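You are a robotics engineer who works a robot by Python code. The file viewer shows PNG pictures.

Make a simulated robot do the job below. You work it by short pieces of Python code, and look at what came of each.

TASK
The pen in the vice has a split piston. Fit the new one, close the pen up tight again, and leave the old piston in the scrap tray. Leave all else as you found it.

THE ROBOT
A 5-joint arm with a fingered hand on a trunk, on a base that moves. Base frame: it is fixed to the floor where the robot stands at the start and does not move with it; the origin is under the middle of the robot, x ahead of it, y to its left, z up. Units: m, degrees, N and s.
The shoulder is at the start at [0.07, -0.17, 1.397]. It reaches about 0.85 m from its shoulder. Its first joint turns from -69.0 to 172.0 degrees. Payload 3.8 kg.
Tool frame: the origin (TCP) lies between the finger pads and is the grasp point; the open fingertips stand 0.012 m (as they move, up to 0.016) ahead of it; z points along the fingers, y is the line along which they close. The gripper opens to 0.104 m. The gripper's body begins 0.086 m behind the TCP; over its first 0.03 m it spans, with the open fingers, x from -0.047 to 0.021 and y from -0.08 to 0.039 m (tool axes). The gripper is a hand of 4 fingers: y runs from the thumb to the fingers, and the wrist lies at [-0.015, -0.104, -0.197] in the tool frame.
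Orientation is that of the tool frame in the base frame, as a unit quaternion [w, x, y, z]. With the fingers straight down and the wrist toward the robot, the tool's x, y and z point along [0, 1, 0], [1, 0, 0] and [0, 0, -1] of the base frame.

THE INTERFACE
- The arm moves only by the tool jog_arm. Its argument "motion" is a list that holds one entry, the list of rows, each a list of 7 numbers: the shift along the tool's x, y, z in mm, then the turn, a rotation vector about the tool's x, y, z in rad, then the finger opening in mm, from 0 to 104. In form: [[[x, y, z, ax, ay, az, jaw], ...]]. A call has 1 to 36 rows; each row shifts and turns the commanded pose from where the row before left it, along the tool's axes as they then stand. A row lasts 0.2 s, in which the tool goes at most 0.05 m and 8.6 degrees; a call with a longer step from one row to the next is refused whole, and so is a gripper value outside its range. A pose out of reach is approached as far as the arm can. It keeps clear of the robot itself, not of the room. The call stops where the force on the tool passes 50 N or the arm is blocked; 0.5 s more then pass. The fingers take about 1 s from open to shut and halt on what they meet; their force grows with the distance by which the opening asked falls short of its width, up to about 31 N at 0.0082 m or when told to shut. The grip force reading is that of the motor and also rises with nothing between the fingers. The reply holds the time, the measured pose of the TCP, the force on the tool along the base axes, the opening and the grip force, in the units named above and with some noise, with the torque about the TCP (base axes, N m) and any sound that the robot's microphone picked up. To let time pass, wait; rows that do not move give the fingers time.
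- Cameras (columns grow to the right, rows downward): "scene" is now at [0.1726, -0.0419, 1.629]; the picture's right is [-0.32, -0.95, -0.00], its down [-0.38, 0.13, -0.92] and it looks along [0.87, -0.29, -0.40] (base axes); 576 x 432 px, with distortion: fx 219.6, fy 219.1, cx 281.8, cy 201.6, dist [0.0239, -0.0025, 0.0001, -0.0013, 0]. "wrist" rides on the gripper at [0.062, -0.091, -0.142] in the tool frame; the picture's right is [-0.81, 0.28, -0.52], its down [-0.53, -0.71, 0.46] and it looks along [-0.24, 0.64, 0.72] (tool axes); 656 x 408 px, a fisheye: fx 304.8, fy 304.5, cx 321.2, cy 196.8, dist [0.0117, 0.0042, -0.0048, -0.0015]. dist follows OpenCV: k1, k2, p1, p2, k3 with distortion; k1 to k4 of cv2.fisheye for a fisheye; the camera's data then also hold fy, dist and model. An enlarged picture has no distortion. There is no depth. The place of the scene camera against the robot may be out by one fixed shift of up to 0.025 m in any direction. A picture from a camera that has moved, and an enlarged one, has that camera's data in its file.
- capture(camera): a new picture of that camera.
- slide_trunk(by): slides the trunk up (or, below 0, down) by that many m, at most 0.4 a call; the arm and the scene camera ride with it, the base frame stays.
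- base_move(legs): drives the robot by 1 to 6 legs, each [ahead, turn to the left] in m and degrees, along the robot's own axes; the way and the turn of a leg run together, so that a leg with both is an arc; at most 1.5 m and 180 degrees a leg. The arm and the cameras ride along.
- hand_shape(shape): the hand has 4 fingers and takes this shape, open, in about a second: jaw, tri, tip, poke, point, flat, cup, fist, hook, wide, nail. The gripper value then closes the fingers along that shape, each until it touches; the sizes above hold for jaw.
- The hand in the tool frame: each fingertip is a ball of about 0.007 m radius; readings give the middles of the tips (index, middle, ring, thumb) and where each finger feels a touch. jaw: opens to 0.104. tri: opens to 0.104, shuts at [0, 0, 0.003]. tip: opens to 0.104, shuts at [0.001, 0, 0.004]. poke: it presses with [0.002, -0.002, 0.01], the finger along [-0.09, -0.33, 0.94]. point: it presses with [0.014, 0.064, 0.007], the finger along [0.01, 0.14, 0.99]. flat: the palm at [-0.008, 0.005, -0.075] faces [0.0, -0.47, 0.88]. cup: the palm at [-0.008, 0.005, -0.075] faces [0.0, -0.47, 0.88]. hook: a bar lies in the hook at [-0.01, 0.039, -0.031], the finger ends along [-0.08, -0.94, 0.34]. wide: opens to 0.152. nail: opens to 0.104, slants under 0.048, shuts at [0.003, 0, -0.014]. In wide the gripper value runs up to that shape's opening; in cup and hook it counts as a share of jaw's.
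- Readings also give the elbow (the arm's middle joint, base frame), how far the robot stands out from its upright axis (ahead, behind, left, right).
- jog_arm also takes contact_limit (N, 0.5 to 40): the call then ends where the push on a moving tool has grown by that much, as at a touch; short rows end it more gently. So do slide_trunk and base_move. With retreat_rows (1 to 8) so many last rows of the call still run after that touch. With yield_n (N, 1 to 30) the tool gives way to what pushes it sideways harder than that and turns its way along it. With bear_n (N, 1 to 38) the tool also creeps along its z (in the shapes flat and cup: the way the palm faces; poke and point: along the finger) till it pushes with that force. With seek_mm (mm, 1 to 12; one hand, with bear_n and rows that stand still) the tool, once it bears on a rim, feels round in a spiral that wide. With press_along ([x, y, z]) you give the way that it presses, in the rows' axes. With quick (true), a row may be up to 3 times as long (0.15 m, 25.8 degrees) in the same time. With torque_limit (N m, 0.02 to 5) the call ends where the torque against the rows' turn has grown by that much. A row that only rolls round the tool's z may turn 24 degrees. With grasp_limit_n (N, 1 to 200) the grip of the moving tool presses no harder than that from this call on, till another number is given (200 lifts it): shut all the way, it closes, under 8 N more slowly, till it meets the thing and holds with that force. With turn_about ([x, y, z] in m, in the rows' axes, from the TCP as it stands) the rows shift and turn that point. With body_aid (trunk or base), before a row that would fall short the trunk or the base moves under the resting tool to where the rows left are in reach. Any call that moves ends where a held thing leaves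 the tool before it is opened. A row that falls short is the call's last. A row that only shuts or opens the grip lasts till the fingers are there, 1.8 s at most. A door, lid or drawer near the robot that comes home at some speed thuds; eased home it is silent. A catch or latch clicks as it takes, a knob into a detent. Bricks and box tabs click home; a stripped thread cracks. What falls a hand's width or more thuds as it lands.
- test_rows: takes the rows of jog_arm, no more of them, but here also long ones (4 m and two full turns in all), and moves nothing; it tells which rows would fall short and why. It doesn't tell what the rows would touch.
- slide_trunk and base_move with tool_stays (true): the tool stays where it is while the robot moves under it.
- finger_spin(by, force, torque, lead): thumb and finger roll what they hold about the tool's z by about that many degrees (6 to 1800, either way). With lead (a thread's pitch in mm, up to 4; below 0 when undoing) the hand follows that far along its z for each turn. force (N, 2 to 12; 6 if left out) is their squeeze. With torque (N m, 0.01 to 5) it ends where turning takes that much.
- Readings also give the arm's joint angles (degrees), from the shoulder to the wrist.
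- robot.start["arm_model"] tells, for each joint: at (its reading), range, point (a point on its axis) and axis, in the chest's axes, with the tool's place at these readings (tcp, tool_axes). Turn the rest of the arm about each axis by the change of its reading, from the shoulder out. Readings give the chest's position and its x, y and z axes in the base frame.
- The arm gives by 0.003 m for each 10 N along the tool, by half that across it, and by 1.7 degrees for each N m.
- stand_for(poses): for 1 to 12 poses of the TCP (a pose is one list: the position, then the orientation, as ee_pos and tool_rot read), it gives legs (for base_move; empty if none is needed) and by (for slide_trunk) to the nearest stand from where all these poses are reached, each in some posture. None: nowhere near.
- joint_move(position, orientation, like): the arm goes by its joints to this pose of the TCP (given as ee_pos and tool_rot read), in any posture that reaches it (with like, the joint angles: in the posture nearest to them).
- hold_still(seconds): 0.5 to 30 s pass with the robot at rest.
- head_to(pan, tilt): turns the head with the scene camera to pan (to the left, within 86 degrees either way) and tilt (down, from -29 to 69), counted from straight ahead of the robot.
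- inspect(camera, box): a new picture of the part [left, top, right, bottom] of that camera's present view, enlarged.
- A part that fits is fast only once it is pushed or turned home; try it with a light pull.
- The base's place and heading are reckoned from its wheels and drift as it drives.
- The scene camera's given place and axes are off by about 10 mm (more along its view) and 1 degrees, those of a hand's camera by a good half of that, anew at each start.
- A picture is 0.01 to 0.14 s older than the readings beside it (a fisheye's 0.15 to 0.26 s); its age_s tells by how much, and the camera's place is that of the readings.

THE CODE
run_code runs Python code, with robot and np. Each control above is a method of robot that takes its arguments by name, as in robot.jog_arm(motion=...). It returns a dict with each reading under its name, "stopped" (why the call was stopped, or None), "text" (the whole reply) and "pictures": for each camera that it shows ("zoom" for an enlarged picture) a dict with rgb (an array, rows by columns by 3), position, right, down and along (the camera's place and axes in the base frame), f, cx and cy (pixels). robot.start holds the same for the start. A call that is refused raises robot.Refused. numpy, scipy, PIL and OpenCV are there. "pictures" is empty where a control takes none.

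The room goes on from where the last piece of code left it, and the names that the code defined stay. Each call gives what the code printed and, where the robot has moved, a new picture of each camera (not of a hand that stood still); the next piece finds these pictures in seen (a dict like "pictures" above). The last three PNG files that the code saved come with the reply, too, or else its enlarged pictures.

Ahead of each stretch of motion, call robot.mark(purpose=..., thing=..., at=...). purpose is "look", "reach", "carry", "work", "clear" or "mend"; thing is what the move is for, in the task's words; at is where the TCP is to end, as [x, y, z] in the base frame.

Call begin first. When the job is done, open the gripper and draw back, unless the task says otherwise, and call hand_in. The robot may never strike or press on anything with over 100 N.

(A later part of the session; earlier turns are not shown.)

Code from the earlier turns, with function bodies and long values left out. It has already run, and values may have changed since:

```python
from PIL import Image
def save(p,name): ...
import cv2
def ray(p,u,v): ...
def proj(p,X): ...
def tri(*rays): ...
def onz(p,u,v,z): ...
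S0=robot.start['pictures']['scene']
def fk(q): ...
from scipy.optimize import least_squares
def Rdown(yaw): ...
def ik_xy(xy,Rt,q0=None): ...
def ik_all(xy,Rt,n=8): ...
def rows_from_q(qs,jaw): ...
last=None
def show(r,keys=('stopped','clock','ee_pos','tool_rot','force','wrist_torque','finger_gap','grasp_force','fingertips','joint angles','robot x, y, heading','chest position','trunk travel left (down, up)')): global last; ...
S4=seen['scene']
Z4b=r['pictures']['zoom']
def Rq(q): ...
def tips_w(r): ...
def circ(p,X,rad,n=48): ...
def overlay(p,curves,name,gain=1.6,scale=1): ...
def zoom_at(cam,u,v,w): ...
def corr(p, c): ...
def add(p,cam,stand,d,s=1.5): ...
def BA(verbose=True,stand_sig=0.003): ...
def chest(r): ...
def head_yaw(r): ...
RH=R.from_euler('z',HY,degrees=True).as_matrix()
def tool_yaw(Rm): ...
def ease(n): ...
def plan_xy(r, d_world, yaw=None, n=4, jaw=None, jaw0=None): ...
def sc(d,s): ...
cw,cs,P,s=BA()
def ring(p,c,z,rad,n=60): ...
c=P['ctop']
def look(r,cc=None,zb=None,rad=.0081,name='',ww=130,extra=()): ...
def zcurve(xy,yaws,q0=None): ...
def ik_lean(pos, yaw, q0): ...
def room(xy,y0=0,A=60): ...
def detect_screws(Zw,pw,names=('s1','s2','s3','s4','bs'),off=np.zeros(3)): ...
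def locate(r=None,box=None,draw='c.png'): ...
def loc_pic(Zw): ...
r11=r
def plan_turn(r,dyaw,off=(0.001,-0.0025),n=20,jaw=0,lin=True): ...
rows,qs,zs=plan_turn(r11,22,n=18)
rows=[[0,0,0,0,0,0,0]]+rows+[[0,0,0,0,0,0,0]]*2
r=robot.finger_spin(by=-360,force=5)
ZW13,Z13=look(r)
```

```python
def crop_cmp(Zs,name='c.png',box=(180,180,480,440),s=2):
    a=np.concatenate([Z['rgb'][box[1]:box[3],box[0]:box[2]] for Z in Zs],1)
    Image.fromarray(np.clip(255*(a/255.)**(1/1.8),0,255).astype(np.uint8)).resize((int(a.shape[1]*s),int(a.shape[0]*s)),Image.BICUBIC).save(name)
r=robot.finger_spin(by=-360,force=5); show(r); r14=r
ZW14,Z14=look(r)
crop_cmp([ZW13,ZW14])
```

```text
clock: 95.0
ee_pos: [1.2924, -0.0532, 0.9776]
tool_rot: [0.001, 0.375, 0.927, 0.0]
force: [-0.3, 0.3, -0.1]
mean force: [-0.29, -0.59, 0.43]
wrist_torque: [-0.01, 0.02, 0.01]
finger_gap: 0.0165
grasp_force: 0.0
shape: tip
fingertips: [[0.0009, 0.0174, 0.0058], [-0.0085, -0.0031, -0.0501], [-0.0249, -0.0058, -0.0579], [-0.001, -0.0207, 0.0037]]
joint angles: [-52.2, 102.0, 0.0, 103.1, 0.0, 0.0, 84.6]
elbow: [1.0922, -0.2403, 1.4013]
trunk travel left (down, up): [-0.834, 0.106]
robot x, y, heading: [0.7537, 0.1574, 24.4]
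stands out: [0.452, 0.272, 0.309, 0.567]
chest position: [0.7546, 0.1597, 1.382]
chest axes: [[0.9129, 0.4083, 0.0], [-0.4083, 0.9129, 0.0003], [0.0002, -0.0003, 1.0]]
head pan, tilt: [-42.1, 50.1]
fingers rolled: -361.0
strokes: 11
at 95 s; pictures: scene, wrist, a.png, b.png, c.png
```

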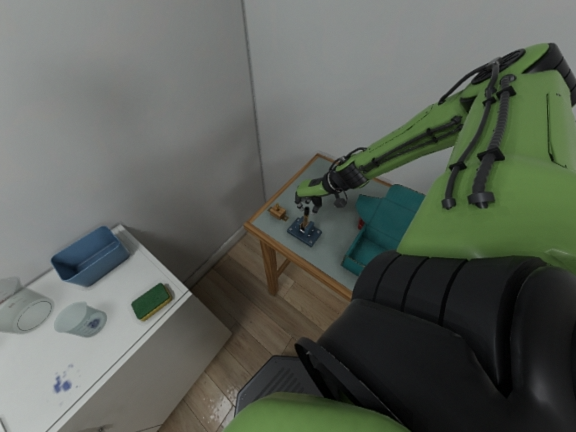

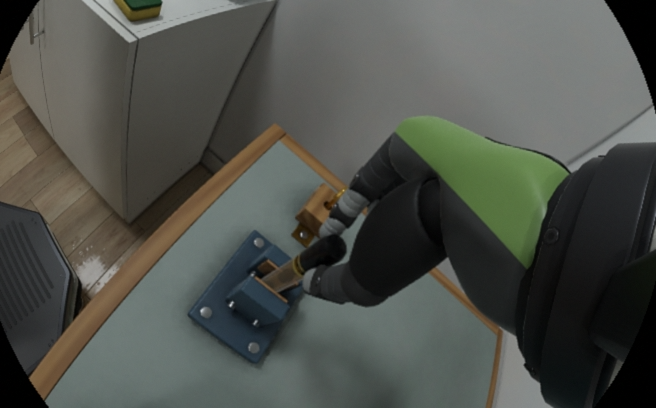

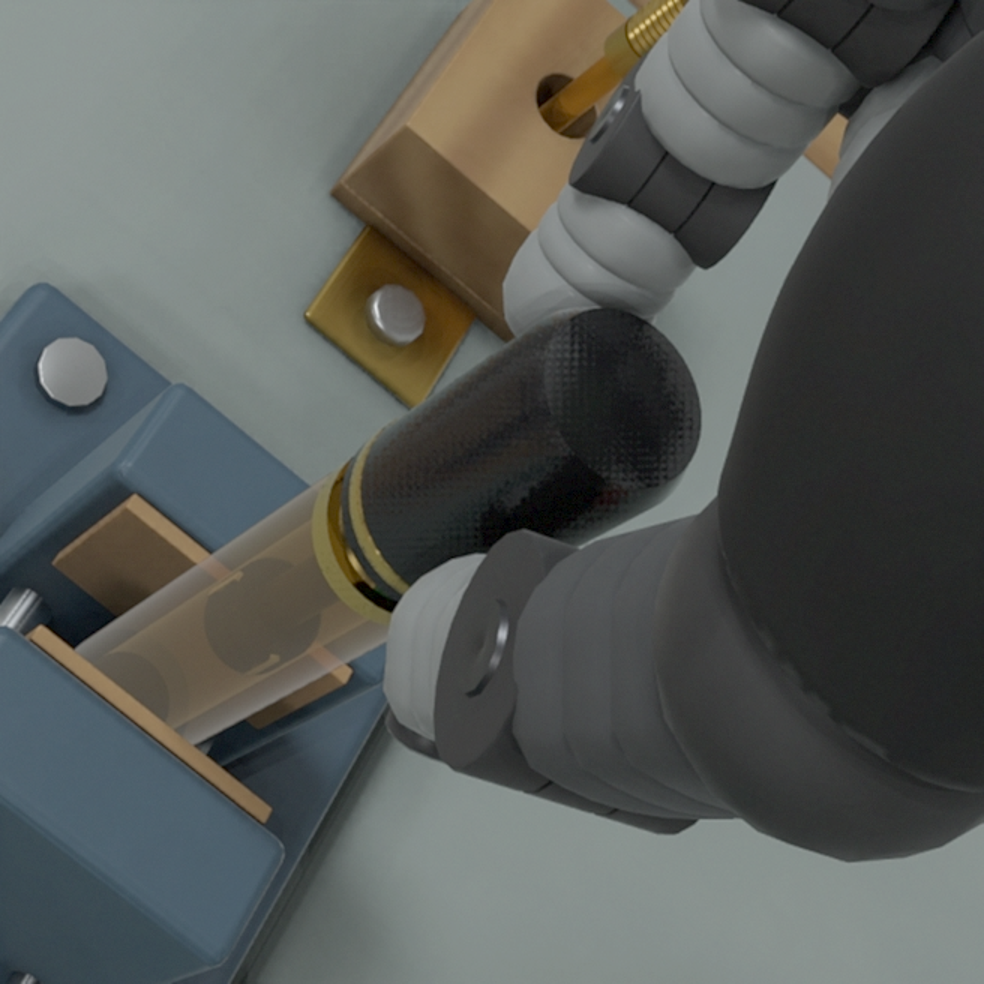

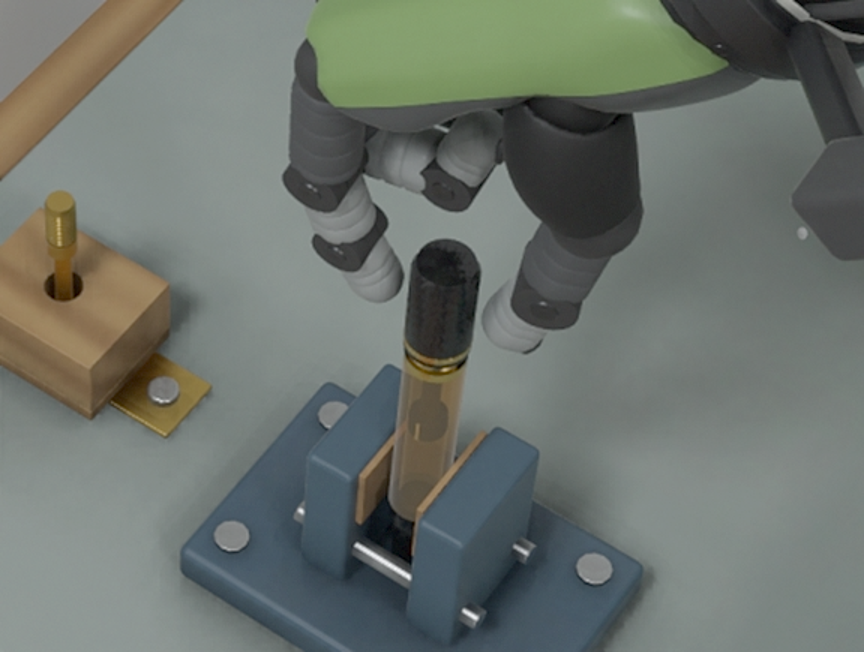

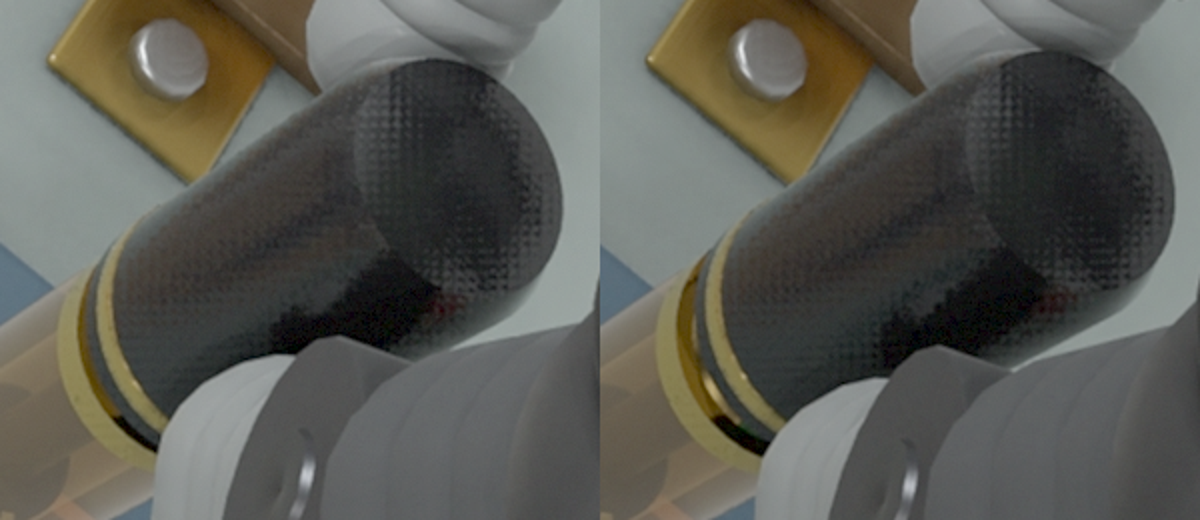

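```python
def cap_top_edge(Z):
    # farthest dark pixel along the pen's direction in the picture
    g=Z['rgb'].astype(float).mean(2);d=np.array([np.cos(np.radians(-28)),np.sin(np.radians(-28))])
    vals=[]
    for o in (-8,-4,0,4,8):
        t=np.arange(20,75,.1);p=np.array([410,280])+o*np.array([-d[1],d[0]])+t[:,None]*d
        v=cv2.remap(g.astype(np.float32),p[:,0].astype(np.float32)[None],p[:,1].astype(np.float32)[None],cv2.INTER_LINEAR)[0]
        vals.append(t[np.argmax(np.convolve(np.gradient(v),np.ones(15)/15,'same'))])
    return np.mean(vals)
print(cap_top_edge(ZW13),cap_top_edge(ZW14))
pw=corr(ZW14,cw);print('px per mm',np.linalg.norm(proj(pw,c+[0,0,.003])-proj(pw,c+[0,0,.002])))
r=robot.finger_spin(by=-360,force=5); show(r); r15=r
ZW15,Z15=look(r);print(cap_top_edge(ZW15))
crop_cmp([ZW14,ZW15])
```

```text
51.640000000000455 58.52000000000055
px per mm 5.501901636882811
clock: 117.4
ee_pos: [1.2924, -0.0533, 0.9776]
tool_rot: [0.001, 0.375, 0.927, 0.0]
force: [0.0, -0.6, 0.4]
mean force: [0.02, -0.27, -0.03]
wrist_torque: [-0.01, 0.02, 0.01]
finger_gap: 0.0185
grasp_force: 0.1
shape: tip
fingertips: [[0.0009, 0.0174, 0.0058], [-0.0078, -0.0029, -0.0489], [-0.0249, -0.0058, -0.0579], [-0.0009, -0.02, 0.002]]
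joint angles: [-52.2, 102.0, 0.0, 103.1, 0.0, 0.0, 84.6]
elbow: [1.0922, -0.2403, 1.4013]
trunk travel left (down, up): [-0.834, 0.106]
robot x, y, heading: [0.7537, 0.1574, 24.4]
stands out: [0.452, 0.272, 0.309, 0.567]
chest position: [0.7546, 0.1597, 1.382]
chest axes: [[0.9129, 0.4082, 0.0], [-0.4082, 0.9129, 0.0003], [0.0002, -0.0003, 1.0]]
head pan, tilt: [-42.1, 50.1]
fingers rolled: -361.0
strokes: 10
63.36000000000062
at 117 s; pictures: scene, wrist, a.png, b.png, c.png
```

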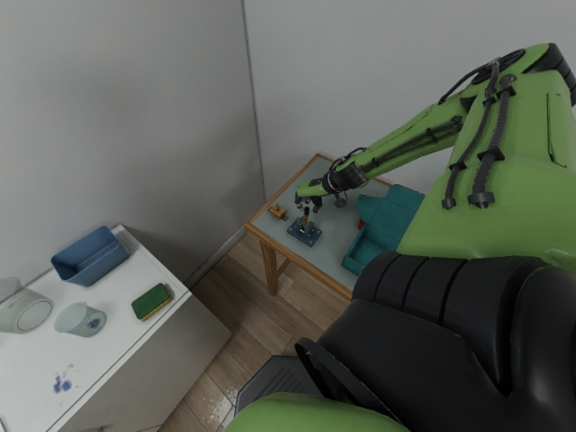

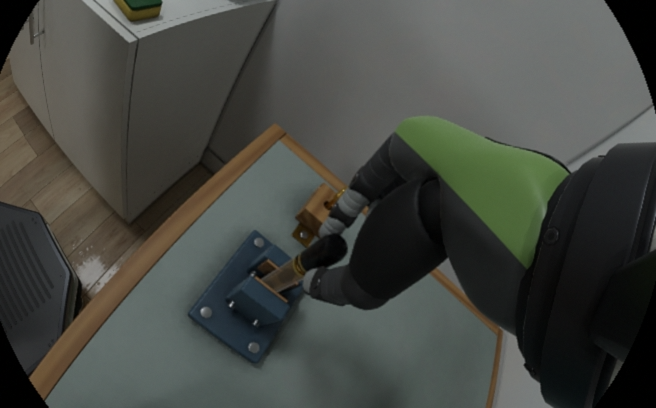

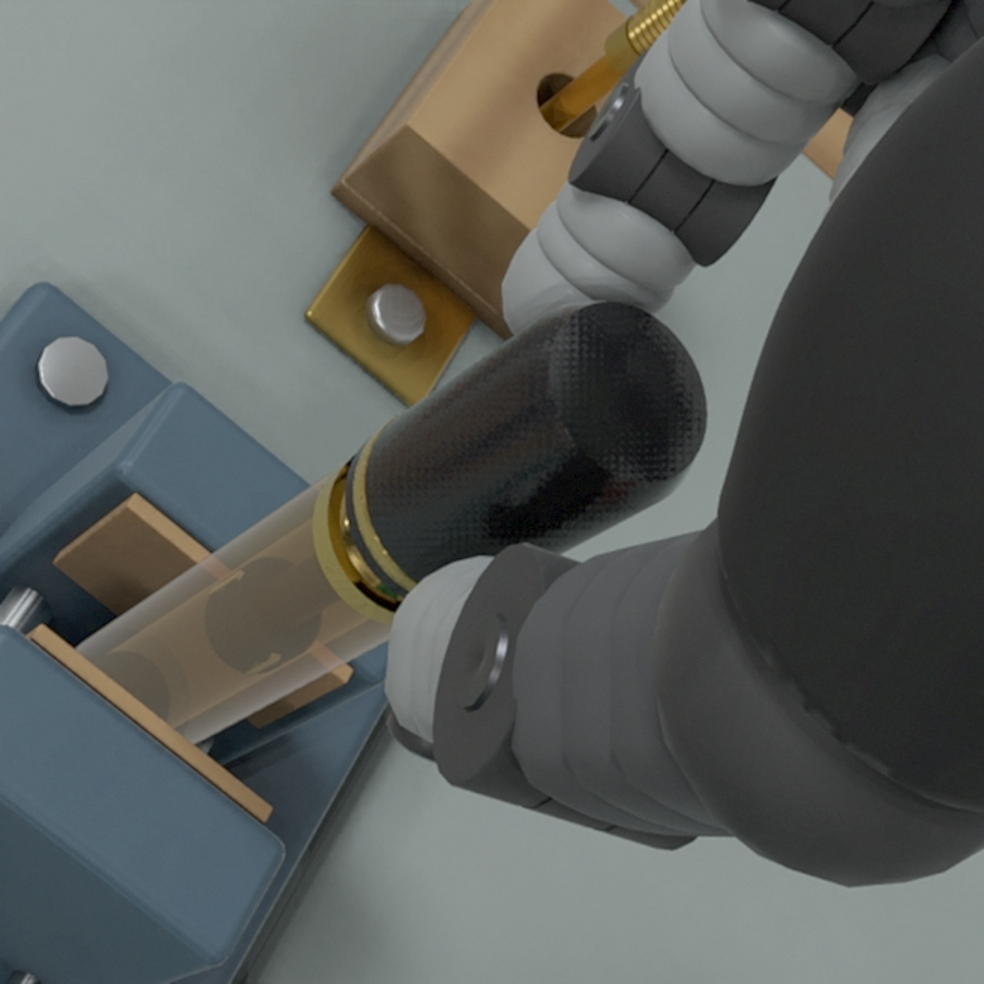

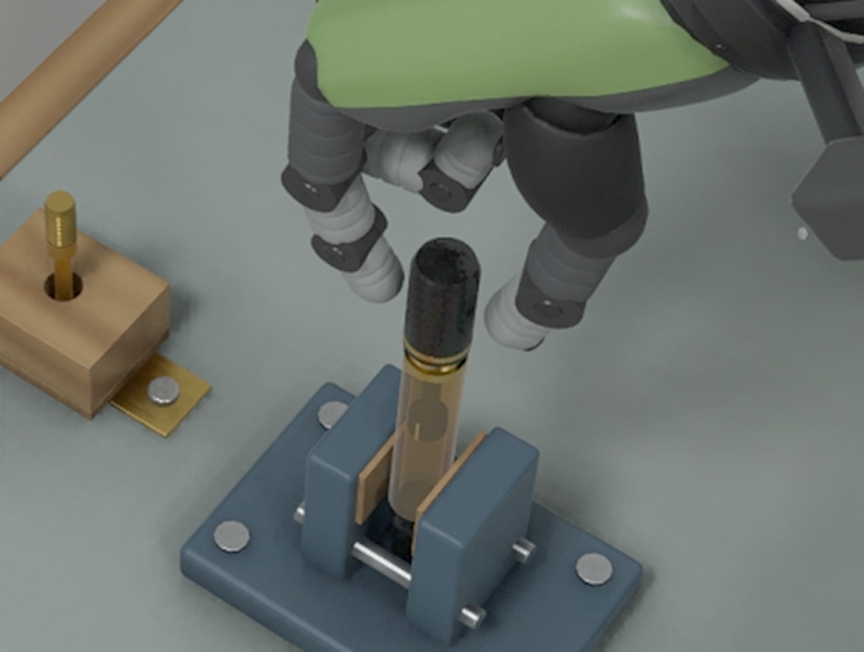

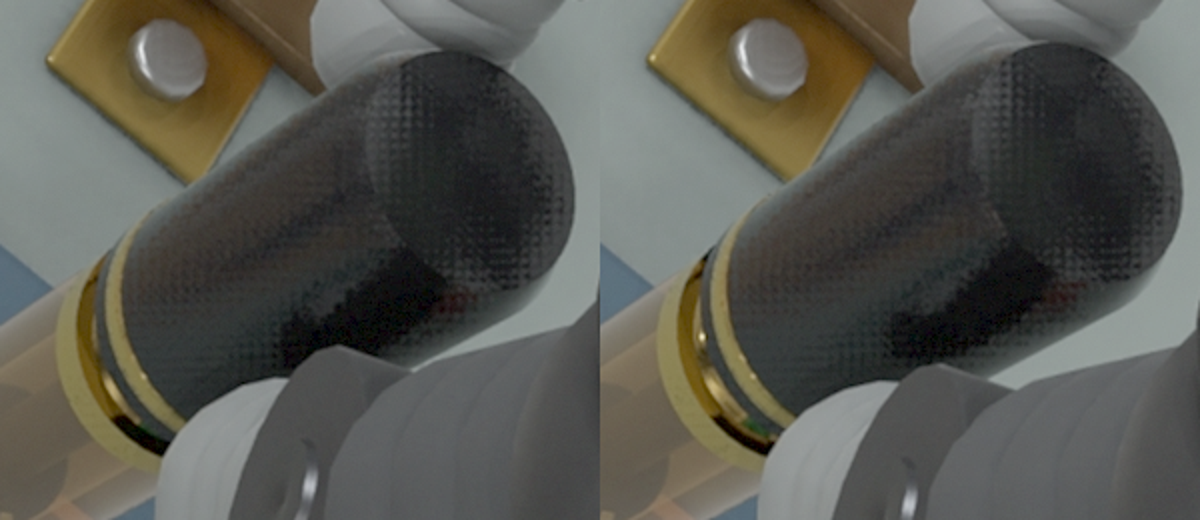

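```python
r=robot.jog_arm(motion=[[[0,0,0,0,0,0,0],[0,0,0,0,0,0,0],[0,0,0,0,0,0,0]]],grasp_limit_n=7); show(r); r16=r
ZW16=zoom_at('wrist',318,256,130); print(cap_top_edge(ZW16))
robot.mark(purpose='carry',thing='end cap of the pen',at=[1.293,-0.054,1.02])
r=robot.slide_trunk(by=0.042,contact_limit=3); show(r); r17=r
ZW17,Z17=look(r)
```

```text
clock: 118.9
ee_pos: [1.2924, -0.0532, 0.9776]
tool_rot: [0.001, 0.375, 0.927, 0.0]
force: [0.8, -0.4, -0.8]
mean force: [-0.25, -0.16, 0.02]
wrist_torque: [0.03, -0.02, 0.02]
finger_gap: 0.0125
grasp_force: 6.5
shape: tip
fingertips: [[0.0008, 0.0135, 0.0037], [-0.0096, -0.0027, -0.0541], [-0.0258, -0.0067, -0.0625], [0.0, -0.015, 0.0034]]
touch: [[0.001, 0.0081, 0.0042], -, -, [0.0011, -0.0089, 0.0024]]
joint angles: [-52.2, 102.1, 0.0, 103.1, 0.0, 0.0, 84.6]
elbow: [1.0922, -0.2403, 1.4013]
joints allow a turn about the tool's z of: [0.0, 0.0]
trunk travel left (down, up): [-0.834, 0.106]
robot x, y, heading: [0.7537, 0.1574, 24.4]
stands out: [0.452, 0.272, 0.309, 0.567]
chest position: [0.7546, 0.1597, 1.382]
chest axes: [[0.9129, 0.4083, 0.0], [-0.4083, 0.9129, 0.0003], [0.0001, -0.0003, 1.0]]
head pan, tilt: [-42.1, 50.1]
68.12000000000069
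clock: 122.3
ee_pos: [1.2933, -0.0526, 1.0186]
tool_rot: [0.001, 0.374, 0.928, 0.001]
force: [0.3, 0.0, -0.4]
wrist_torque: [0.0, 0.05, 0.0]
finger_gap: 0.0123
grasp_force: 7.2
shape: tip
fingertips: [[0.0008, 0.0135, 0.0037], [-0.0073, -0.0015, -0.059], [-0.0255, -0.0049, -0.0649], [0.0007, -0.0148, 0.0032]]
touch: [[0.0004, 0.0083, 0.0037], -, -, [0.0005, -0.0086, 0.0025]]
joint angles: [-52.2, 102.1, 0.0, 103.2, 0.0, 0.0, 84.6]
elbow: [1.0901, -0.239, 1.4439]
trunk travel left (down, up): [-0.876, 0.064]
robot x, y, heading: [0.7537, 0.1574, 24.4]
stands out: [0.452, 0.272, 0.309, 0.567]
chest position: [0.7567, 0.1606, 1.4245]
chest axes: [[0.9129, 0.4083, 0.0], [-0.4083, 0.9129, 0.0003], [0.0001, -0.0002, 1.0]]
head pan, tilt: [-42.1, 50.1]
at 122 s; pictures: scene, wrist, a.png, b.png
```

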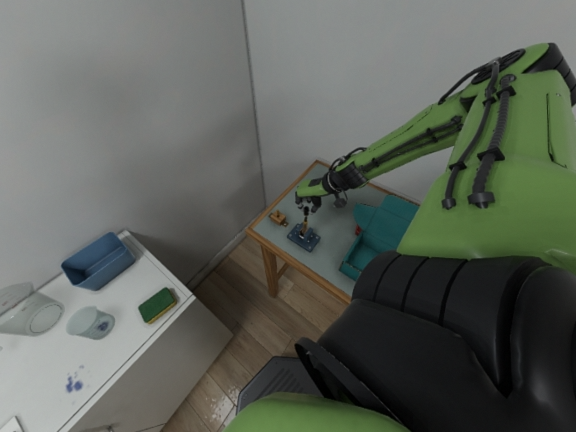

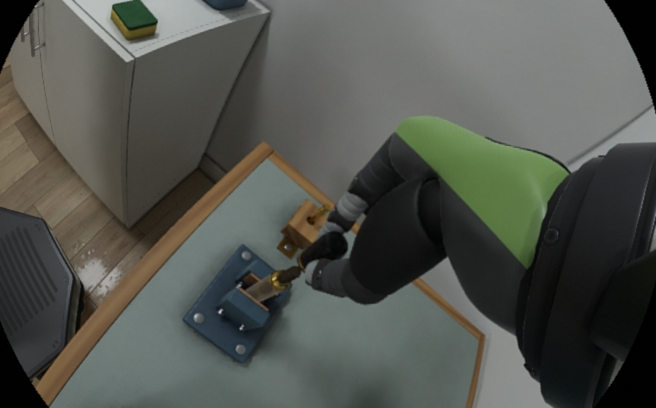

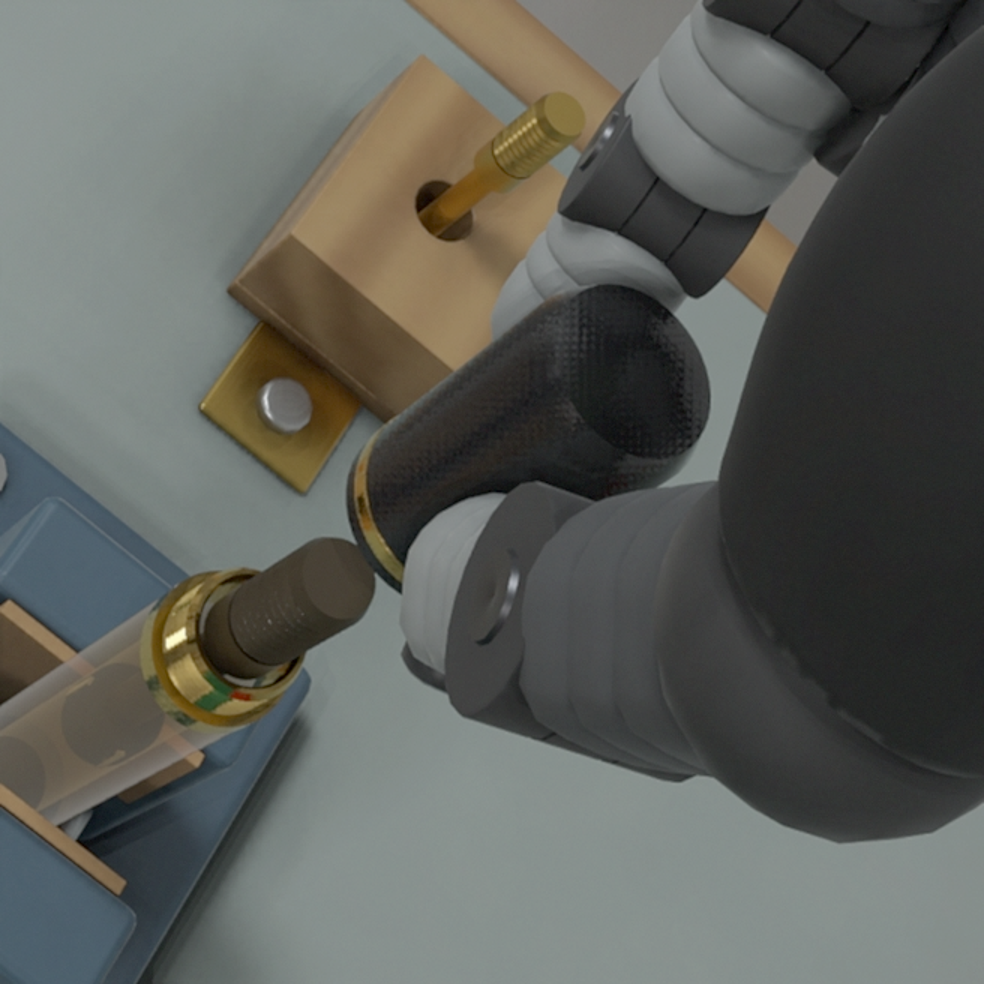

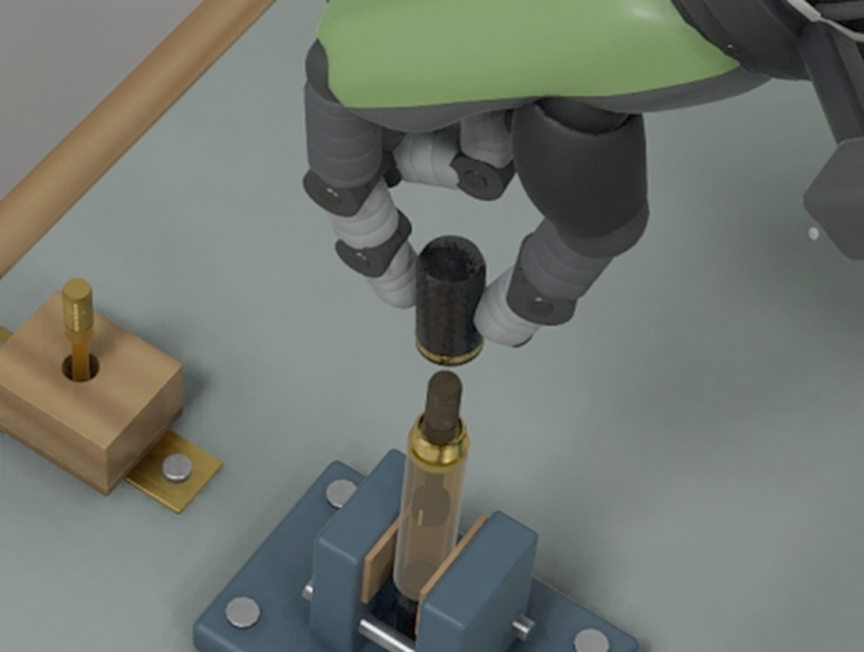

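```python
def wrist_fix(draw=None):
    t,o,e=locate(draw=draw);return t,o
def shifted(p,o):
    q=dict(p);q['position']=p['position']+o;return q
t17,o17=wrist_fix();print(t17,o17)
ZN17=zoom_at('wrist',280,283,60);pw=shifted(corr(ZN17,cw),o17)
PEN=np.array([1.293,-0.0544])
overlay(ZN17,[ring(pw,PEN,0.951,.008),ring(pw,PEN,0.957,.0062),ring(pw,PEN,0.977,.0042)],'a.png',scale=1.5)
Sx=robot.capture(camera='scene')['pictures']['scene']
ZS17=zoom_at('scene',*proj(corr(Sx,cs),np.r_[PEN,0.93])[0],48);ps=corr(ZS17,cs)
def scene_fix(Z):
    ps=corr(Z,cs);d=detect_screws(Z,ps)
    def f(x): return np.concatenate([proj(shifted(ps,x),P[k])[0]-v for k,v in d.items()]+[x/.003])
    s=least_squares(f,np.zeros(3),x_scale=.001);return shifted(ps,s.x),s.x,list(d)
ps,o,dd=scene_fix(ZS17);print(o,dd)
overlay(ZS17,[ring(ps,PEN,0.951,.008),ring(ps,PEN,0.957,.0062),ring(ps,PEN,0.977,.0042)],'b.png',scale=2)
pw17,ps17=pw,ps
```

```text
[ 1.2915 -0.0551  1.0187] [-0.0005 -0.0024  0.0009]
[ 0.0005 -0.0003  0.0001] ['s1', 's2', 's3', 's4', 'bs']
at 122 s; pictures: a.png, b.png
```

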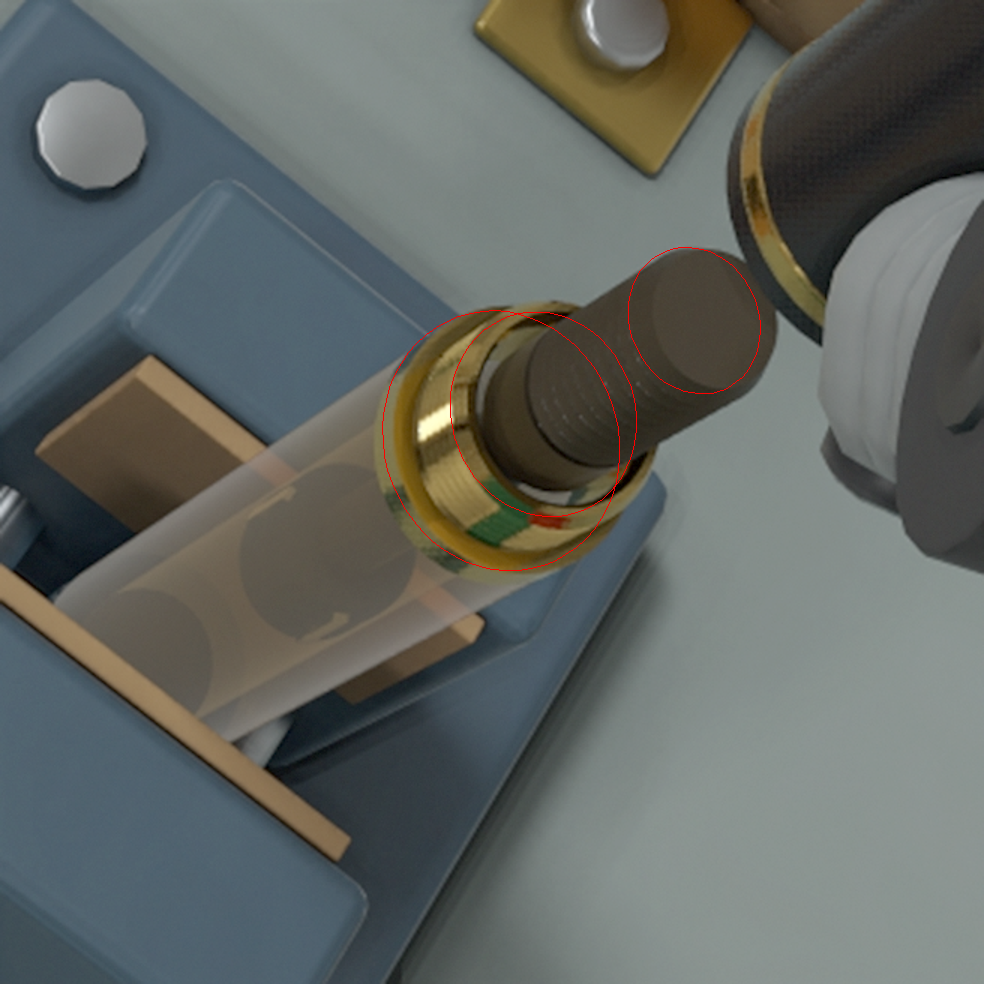

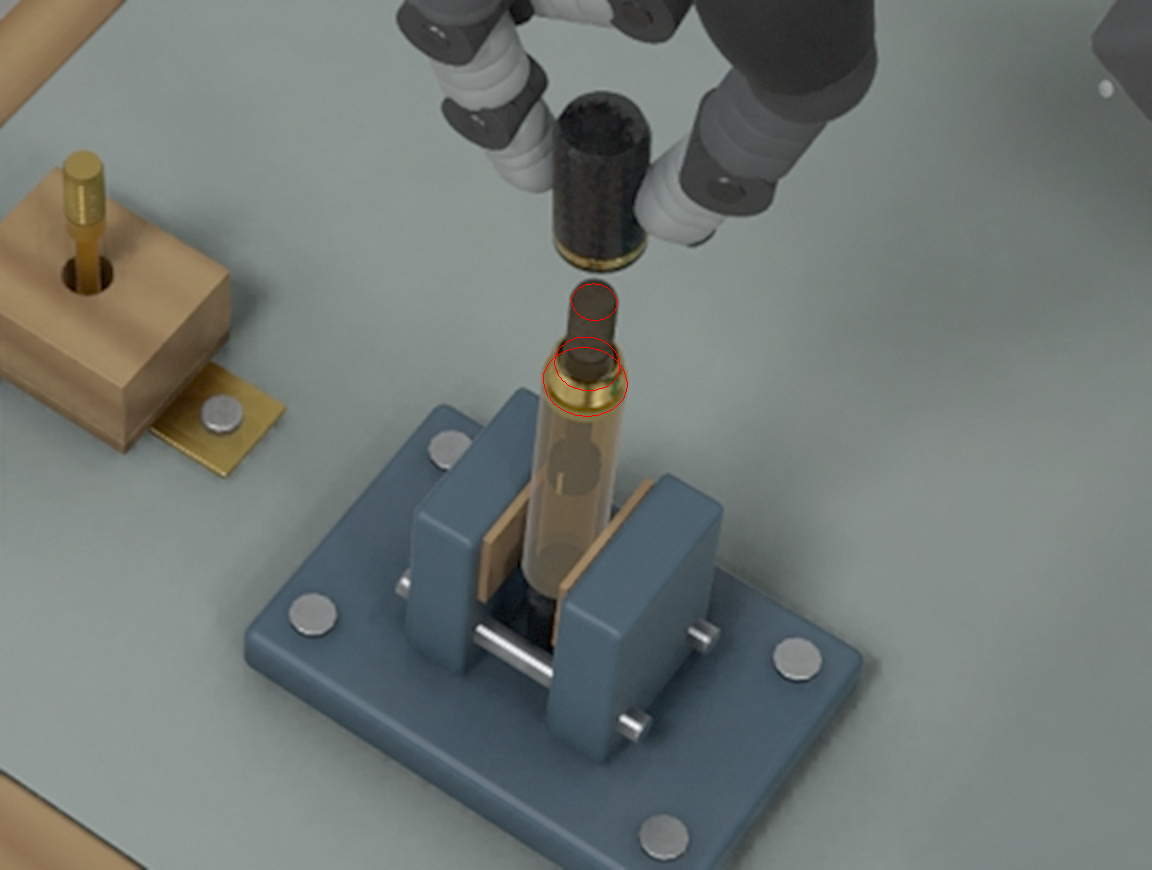

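```python
Zb17=robot.inspect(camera='scene',box=[335,175,431,285])['pictures']['zoom'];overlay(Zb17,[],'a.png',scale=2)
def rob(X,r=None):
    return RH.T@(np.array(X)-np.array([0.7548,0.1598,0]))
cS0=corr(S0,cs);cZ4b=corr(Z4b,cs)
for n,a,b in (('flap corner',(252.5,219.5),(219,132)),('lid top left',(263.5,208.5),(324,103)),('box front left top',(242.3,254),(170,343))):
    X,e=tri(ray(cS0,*a),ray(cZ4b,*b));print(n,X,rob(X),e)
print('tray near',rob(onz(cZ4b,226,240,0.865)),'tray far',rob(onz(cZ4b,260,138,0.865)),rob(onz(cZ4b,290,145,0.865)))
print('table corners',rob(onz(corr(S4,cs),241,229,0.845)),rob(onz(corr(Sx,cs),318,160,0.845)))
print('pen',rob(P['ctop']),'holder',rob(P['ptop']))
```

```text
flap corner [ 1.2565 -0.2136  1.0419] [ 0.3055 -0.5457  1.0419] [0.004305257512637053, 0.004305257512636848]
lid top left [ 1.2048 -0.2654  1.1209] [ 0.2372 -0.5719  1.1209] [0.007538403274574896, 0.00753840327457505]
box front left top [ 1.136  -0.129   0.9162] [ 0.2301 -0.4193  0.9162] [0.004188275324930679, 0.004188275324930437]
tray near [ 0.279  -0.5704  0.865 ] tray far [ 0.3391 -0.7074  0.865 ] [ 0.3101 -0.7239  0.865 ]
table corners [ 0.5789 -0.2723  0.845 ] [ 0.6813 -0.8011  0.845 ]
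pen [ 0.4038 -0.4153  0.9849] holder [ 0.5346 -0.399   0.9083]
at 122 s; pictures: a.png
```

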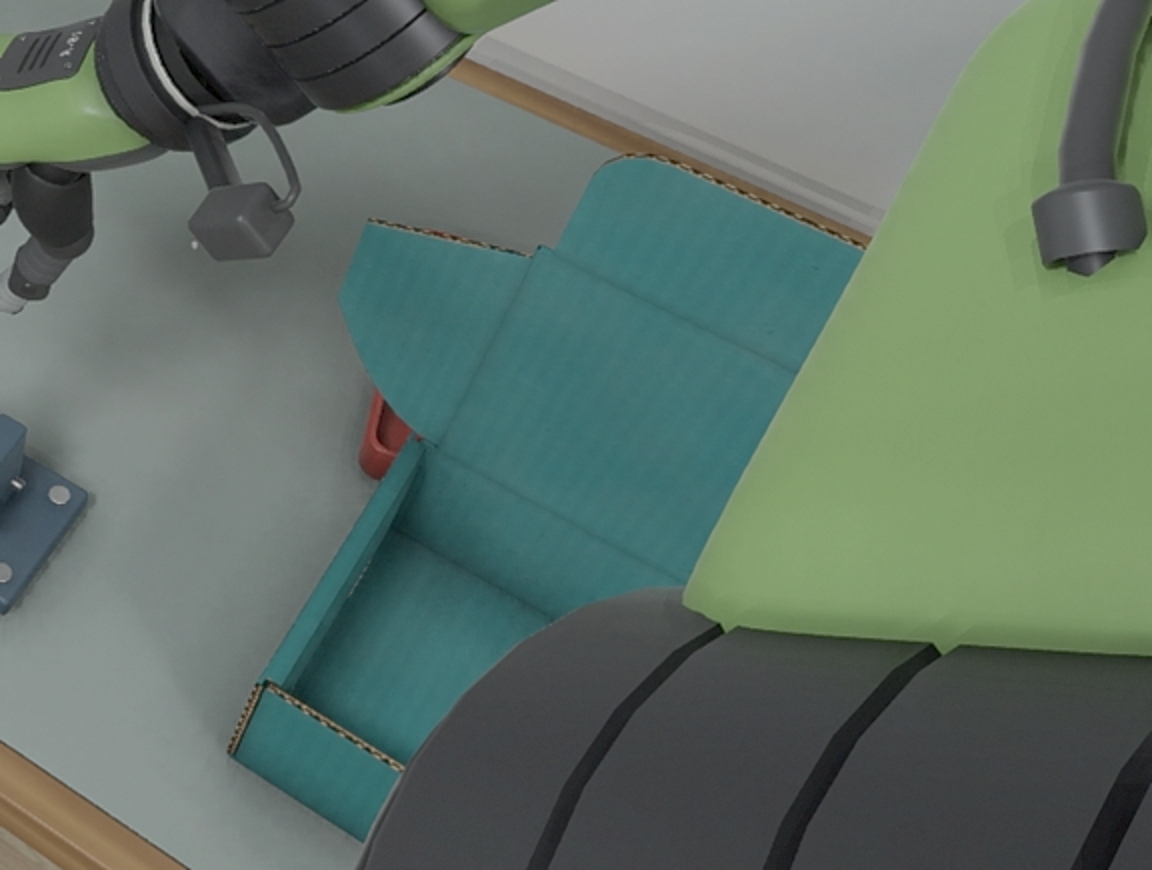

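```python
def world(x,y): return (RH@np.array([x,y,0])+np.array([0.7548,0.1598,0]))[:2]
def show(r):
    global last
    last=r
    for l in r['text'].split('\n'):
        if not l.startswith(('elbow','stands out','head pan','chest axes','shape','joints allow','robot x')): print(l)
CAPXY=world(0.54,-0.52);print(CAPXY)
rows,qs,dz=plan_xy(r17,CAPXY-np.array(r17['ee_pos'][:2]),yaw=-10,n=9,jaw=0,jaw0=0)
print(dz,qs[-1],[round(fk(q)[0][2],3) for q in qs]);print(robot.test_rows(motion=[rows])['text'])
robot.mark(purpose='carry',thing='end cap of the pen',at=[*CAPXY,0.864])
r=robot.jog_arm(motion=[rows]); print(r['ee_pos'],r['stopped'],r['tool_rot'])
Wc1=robot.capture(camera='wrist')['pictures']['wrist']
r=robot.slide_trunk(by=0.89-r['ee_pos'][2]); print(r['ee_pos'],r['stopped'])
r=robot.slide_trunk(by=-0.04,contact_limit=2); show(r); r18=r
ZW18,Z18=look(r)
```

```text
[ 1.4601 -0.0944]
0.07969994087442017 [-57.5436 124.3693   0.      79.428    0.       3.3057 132.6118] [np.float64(-0.405), np.float64(-0.402), np.float64(-0.395), np.float64(-0.383), np.float64(-0.369), np.float64(-0.355), np.float64(-0.342), np.float64(-0.333), np.float64(-0.327), np.float64(-0.325)]
every row is in reach
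fingertips at the last pose, as now bent (base frame): [[1.472, -0.091, 1.095], [1.46, -0.103, 1.158], [1.461, -0.12, 1.164], [1.445, -0.097, 1.096]]
[1.4593, -0.0957, 1.0991] None [0.002, 0.615, 0.789, -0.002]
[1.459, -0.095, 0.8904] None
clock: 129.8
ee_pos: [1.46, -0.0953, 0.8648]
tool_rot: [0.003, 0.615, 0.789, -0.001]
force: [-0.5, -0.4, 2.3]
wrist_torque: [-0.01, -0.05, 0.0]
finger_gap: 0.0128
grasp_force: 7.2
fingertips: [[0.0007, 0.0136, 0.0039], [-0.0073, -0.0015, -0.059], [-0.0258, -0.0038, -0.0651], [-0.0012, -0.0153, 0.0028]]
touch: [[0.0001, 0.0076, 0.004], -, -, [0.0001, -0.008, 0.0037]]
joint angles: [-57.7, 124.5, 0.0, 79.4, 0.0, 3.0, 132.5]
trunk travel left (down, up): [-0.643, 0.297]
chest position: [0.7553, 0.1605, 1.1924]
stopped: the force on the tool changed by as much as was asked; the commanded pose is now the measured one
at 130 s; pictures: scene, wrist, a.png, b.png
```

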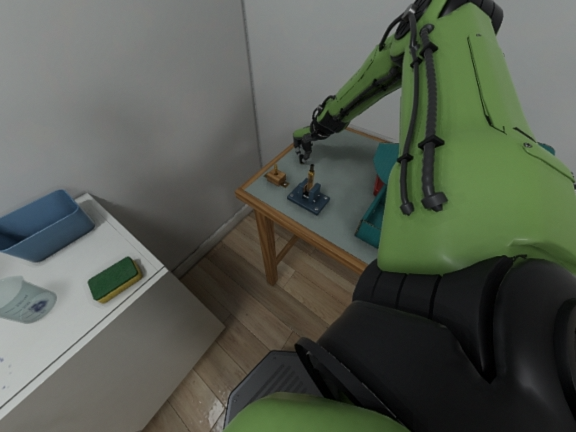

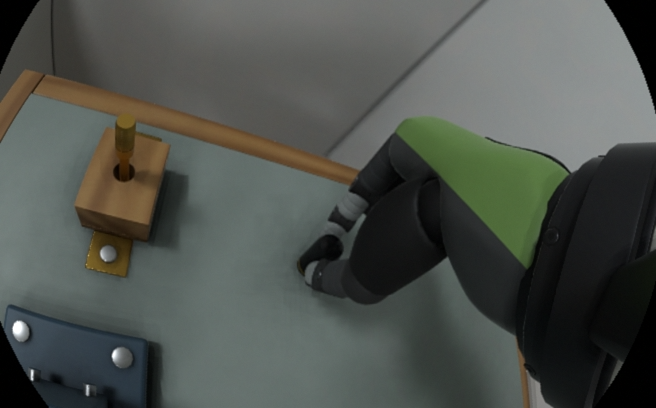

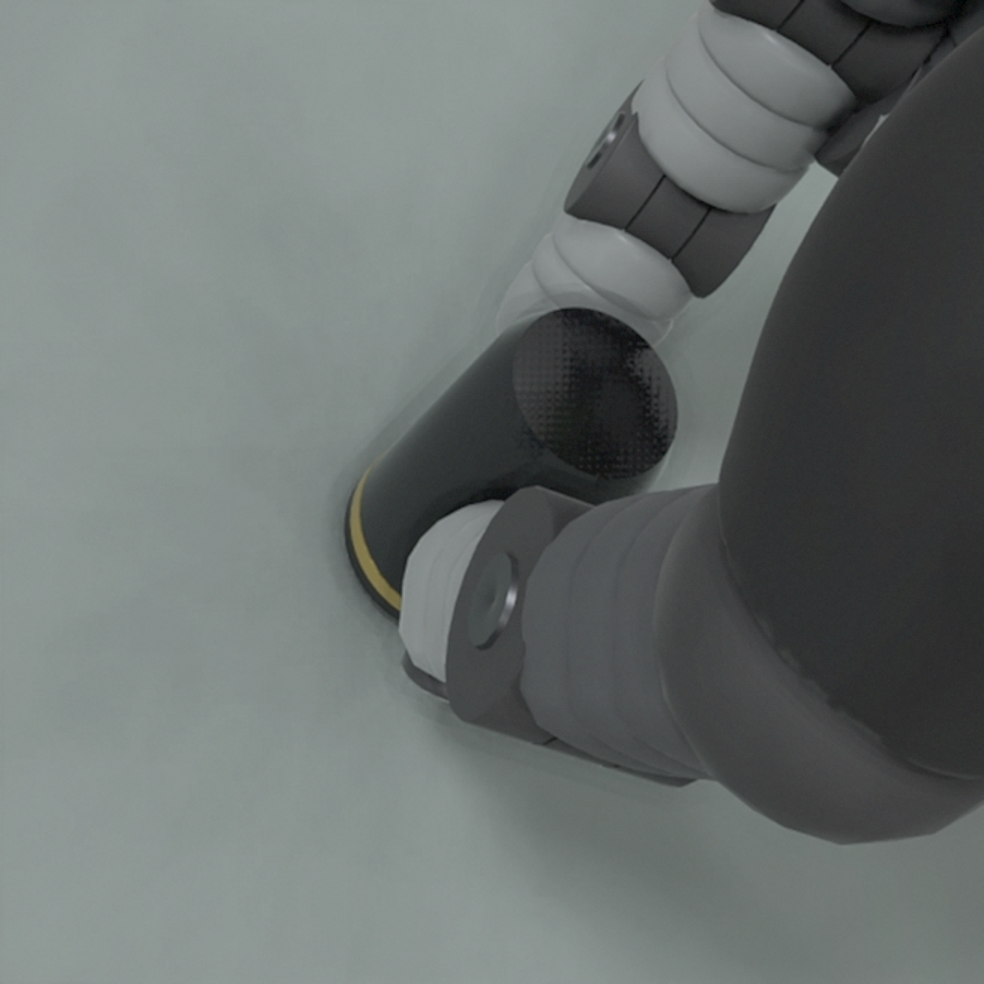

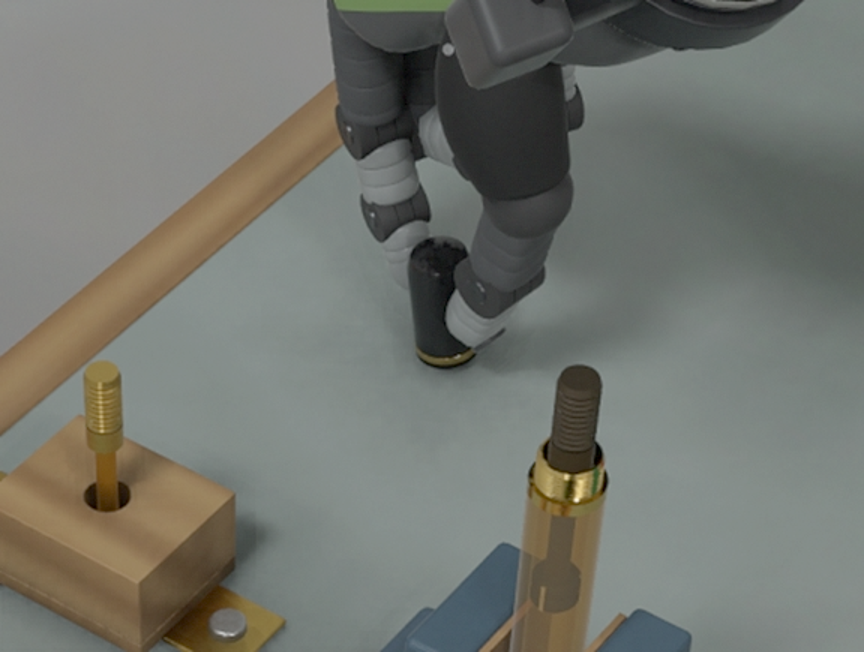

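```python
robot.mark(purpose='clear',thing='end cap of the pen',at=[*CAPXY,0.865])
r=robot.jog_arm(motion=[[[0,0,0,0,0,0,j] for j in (14,18,23,30,34)]]); show(r); r19=r
ZW19,Z19=look(r)
ZH19=zoom_at('wrist',112,195,180);ZV19=zoom_at('wrist',75,330,150)
Zt19=robot.inspect(camera='scene',box=[340,135,420,225])['pictures']['zoom'];overlay(Zt19,[],'c.png',scale=1.5)
```

```text
clock: 131.7
ee_pos: [1.4596, -0.0955, 0.8645]
tool_rot: [0.003, 0.615, 0.789, -0.001]
force: [1.0, -0.1, 0.4]
mean force: [0.15, -0.24, 0.36]
wrist_torque: [-0.03, 0.01, 0.0]
finger_gap: 0.0346
grasp_force: 0.2
fingertips: [[0.0005, 0.0232, 0.0047], [-0.008, -0.0043, -0.0486], [-0.025, -0.0071, -0.0563], [0.0005, -0.0232, 0.0033]]
joint angles: [-57.8, 124.5, 0.0, 79.5, 0.0, 3.0, 132.5]
trunk travel left (down, up): [-0.643, 0.297]
chest position: [0.7551, 0.1604, 1.1923]
at 132 s; pictures: scene, wrist, a.png, b.png, c.png
```

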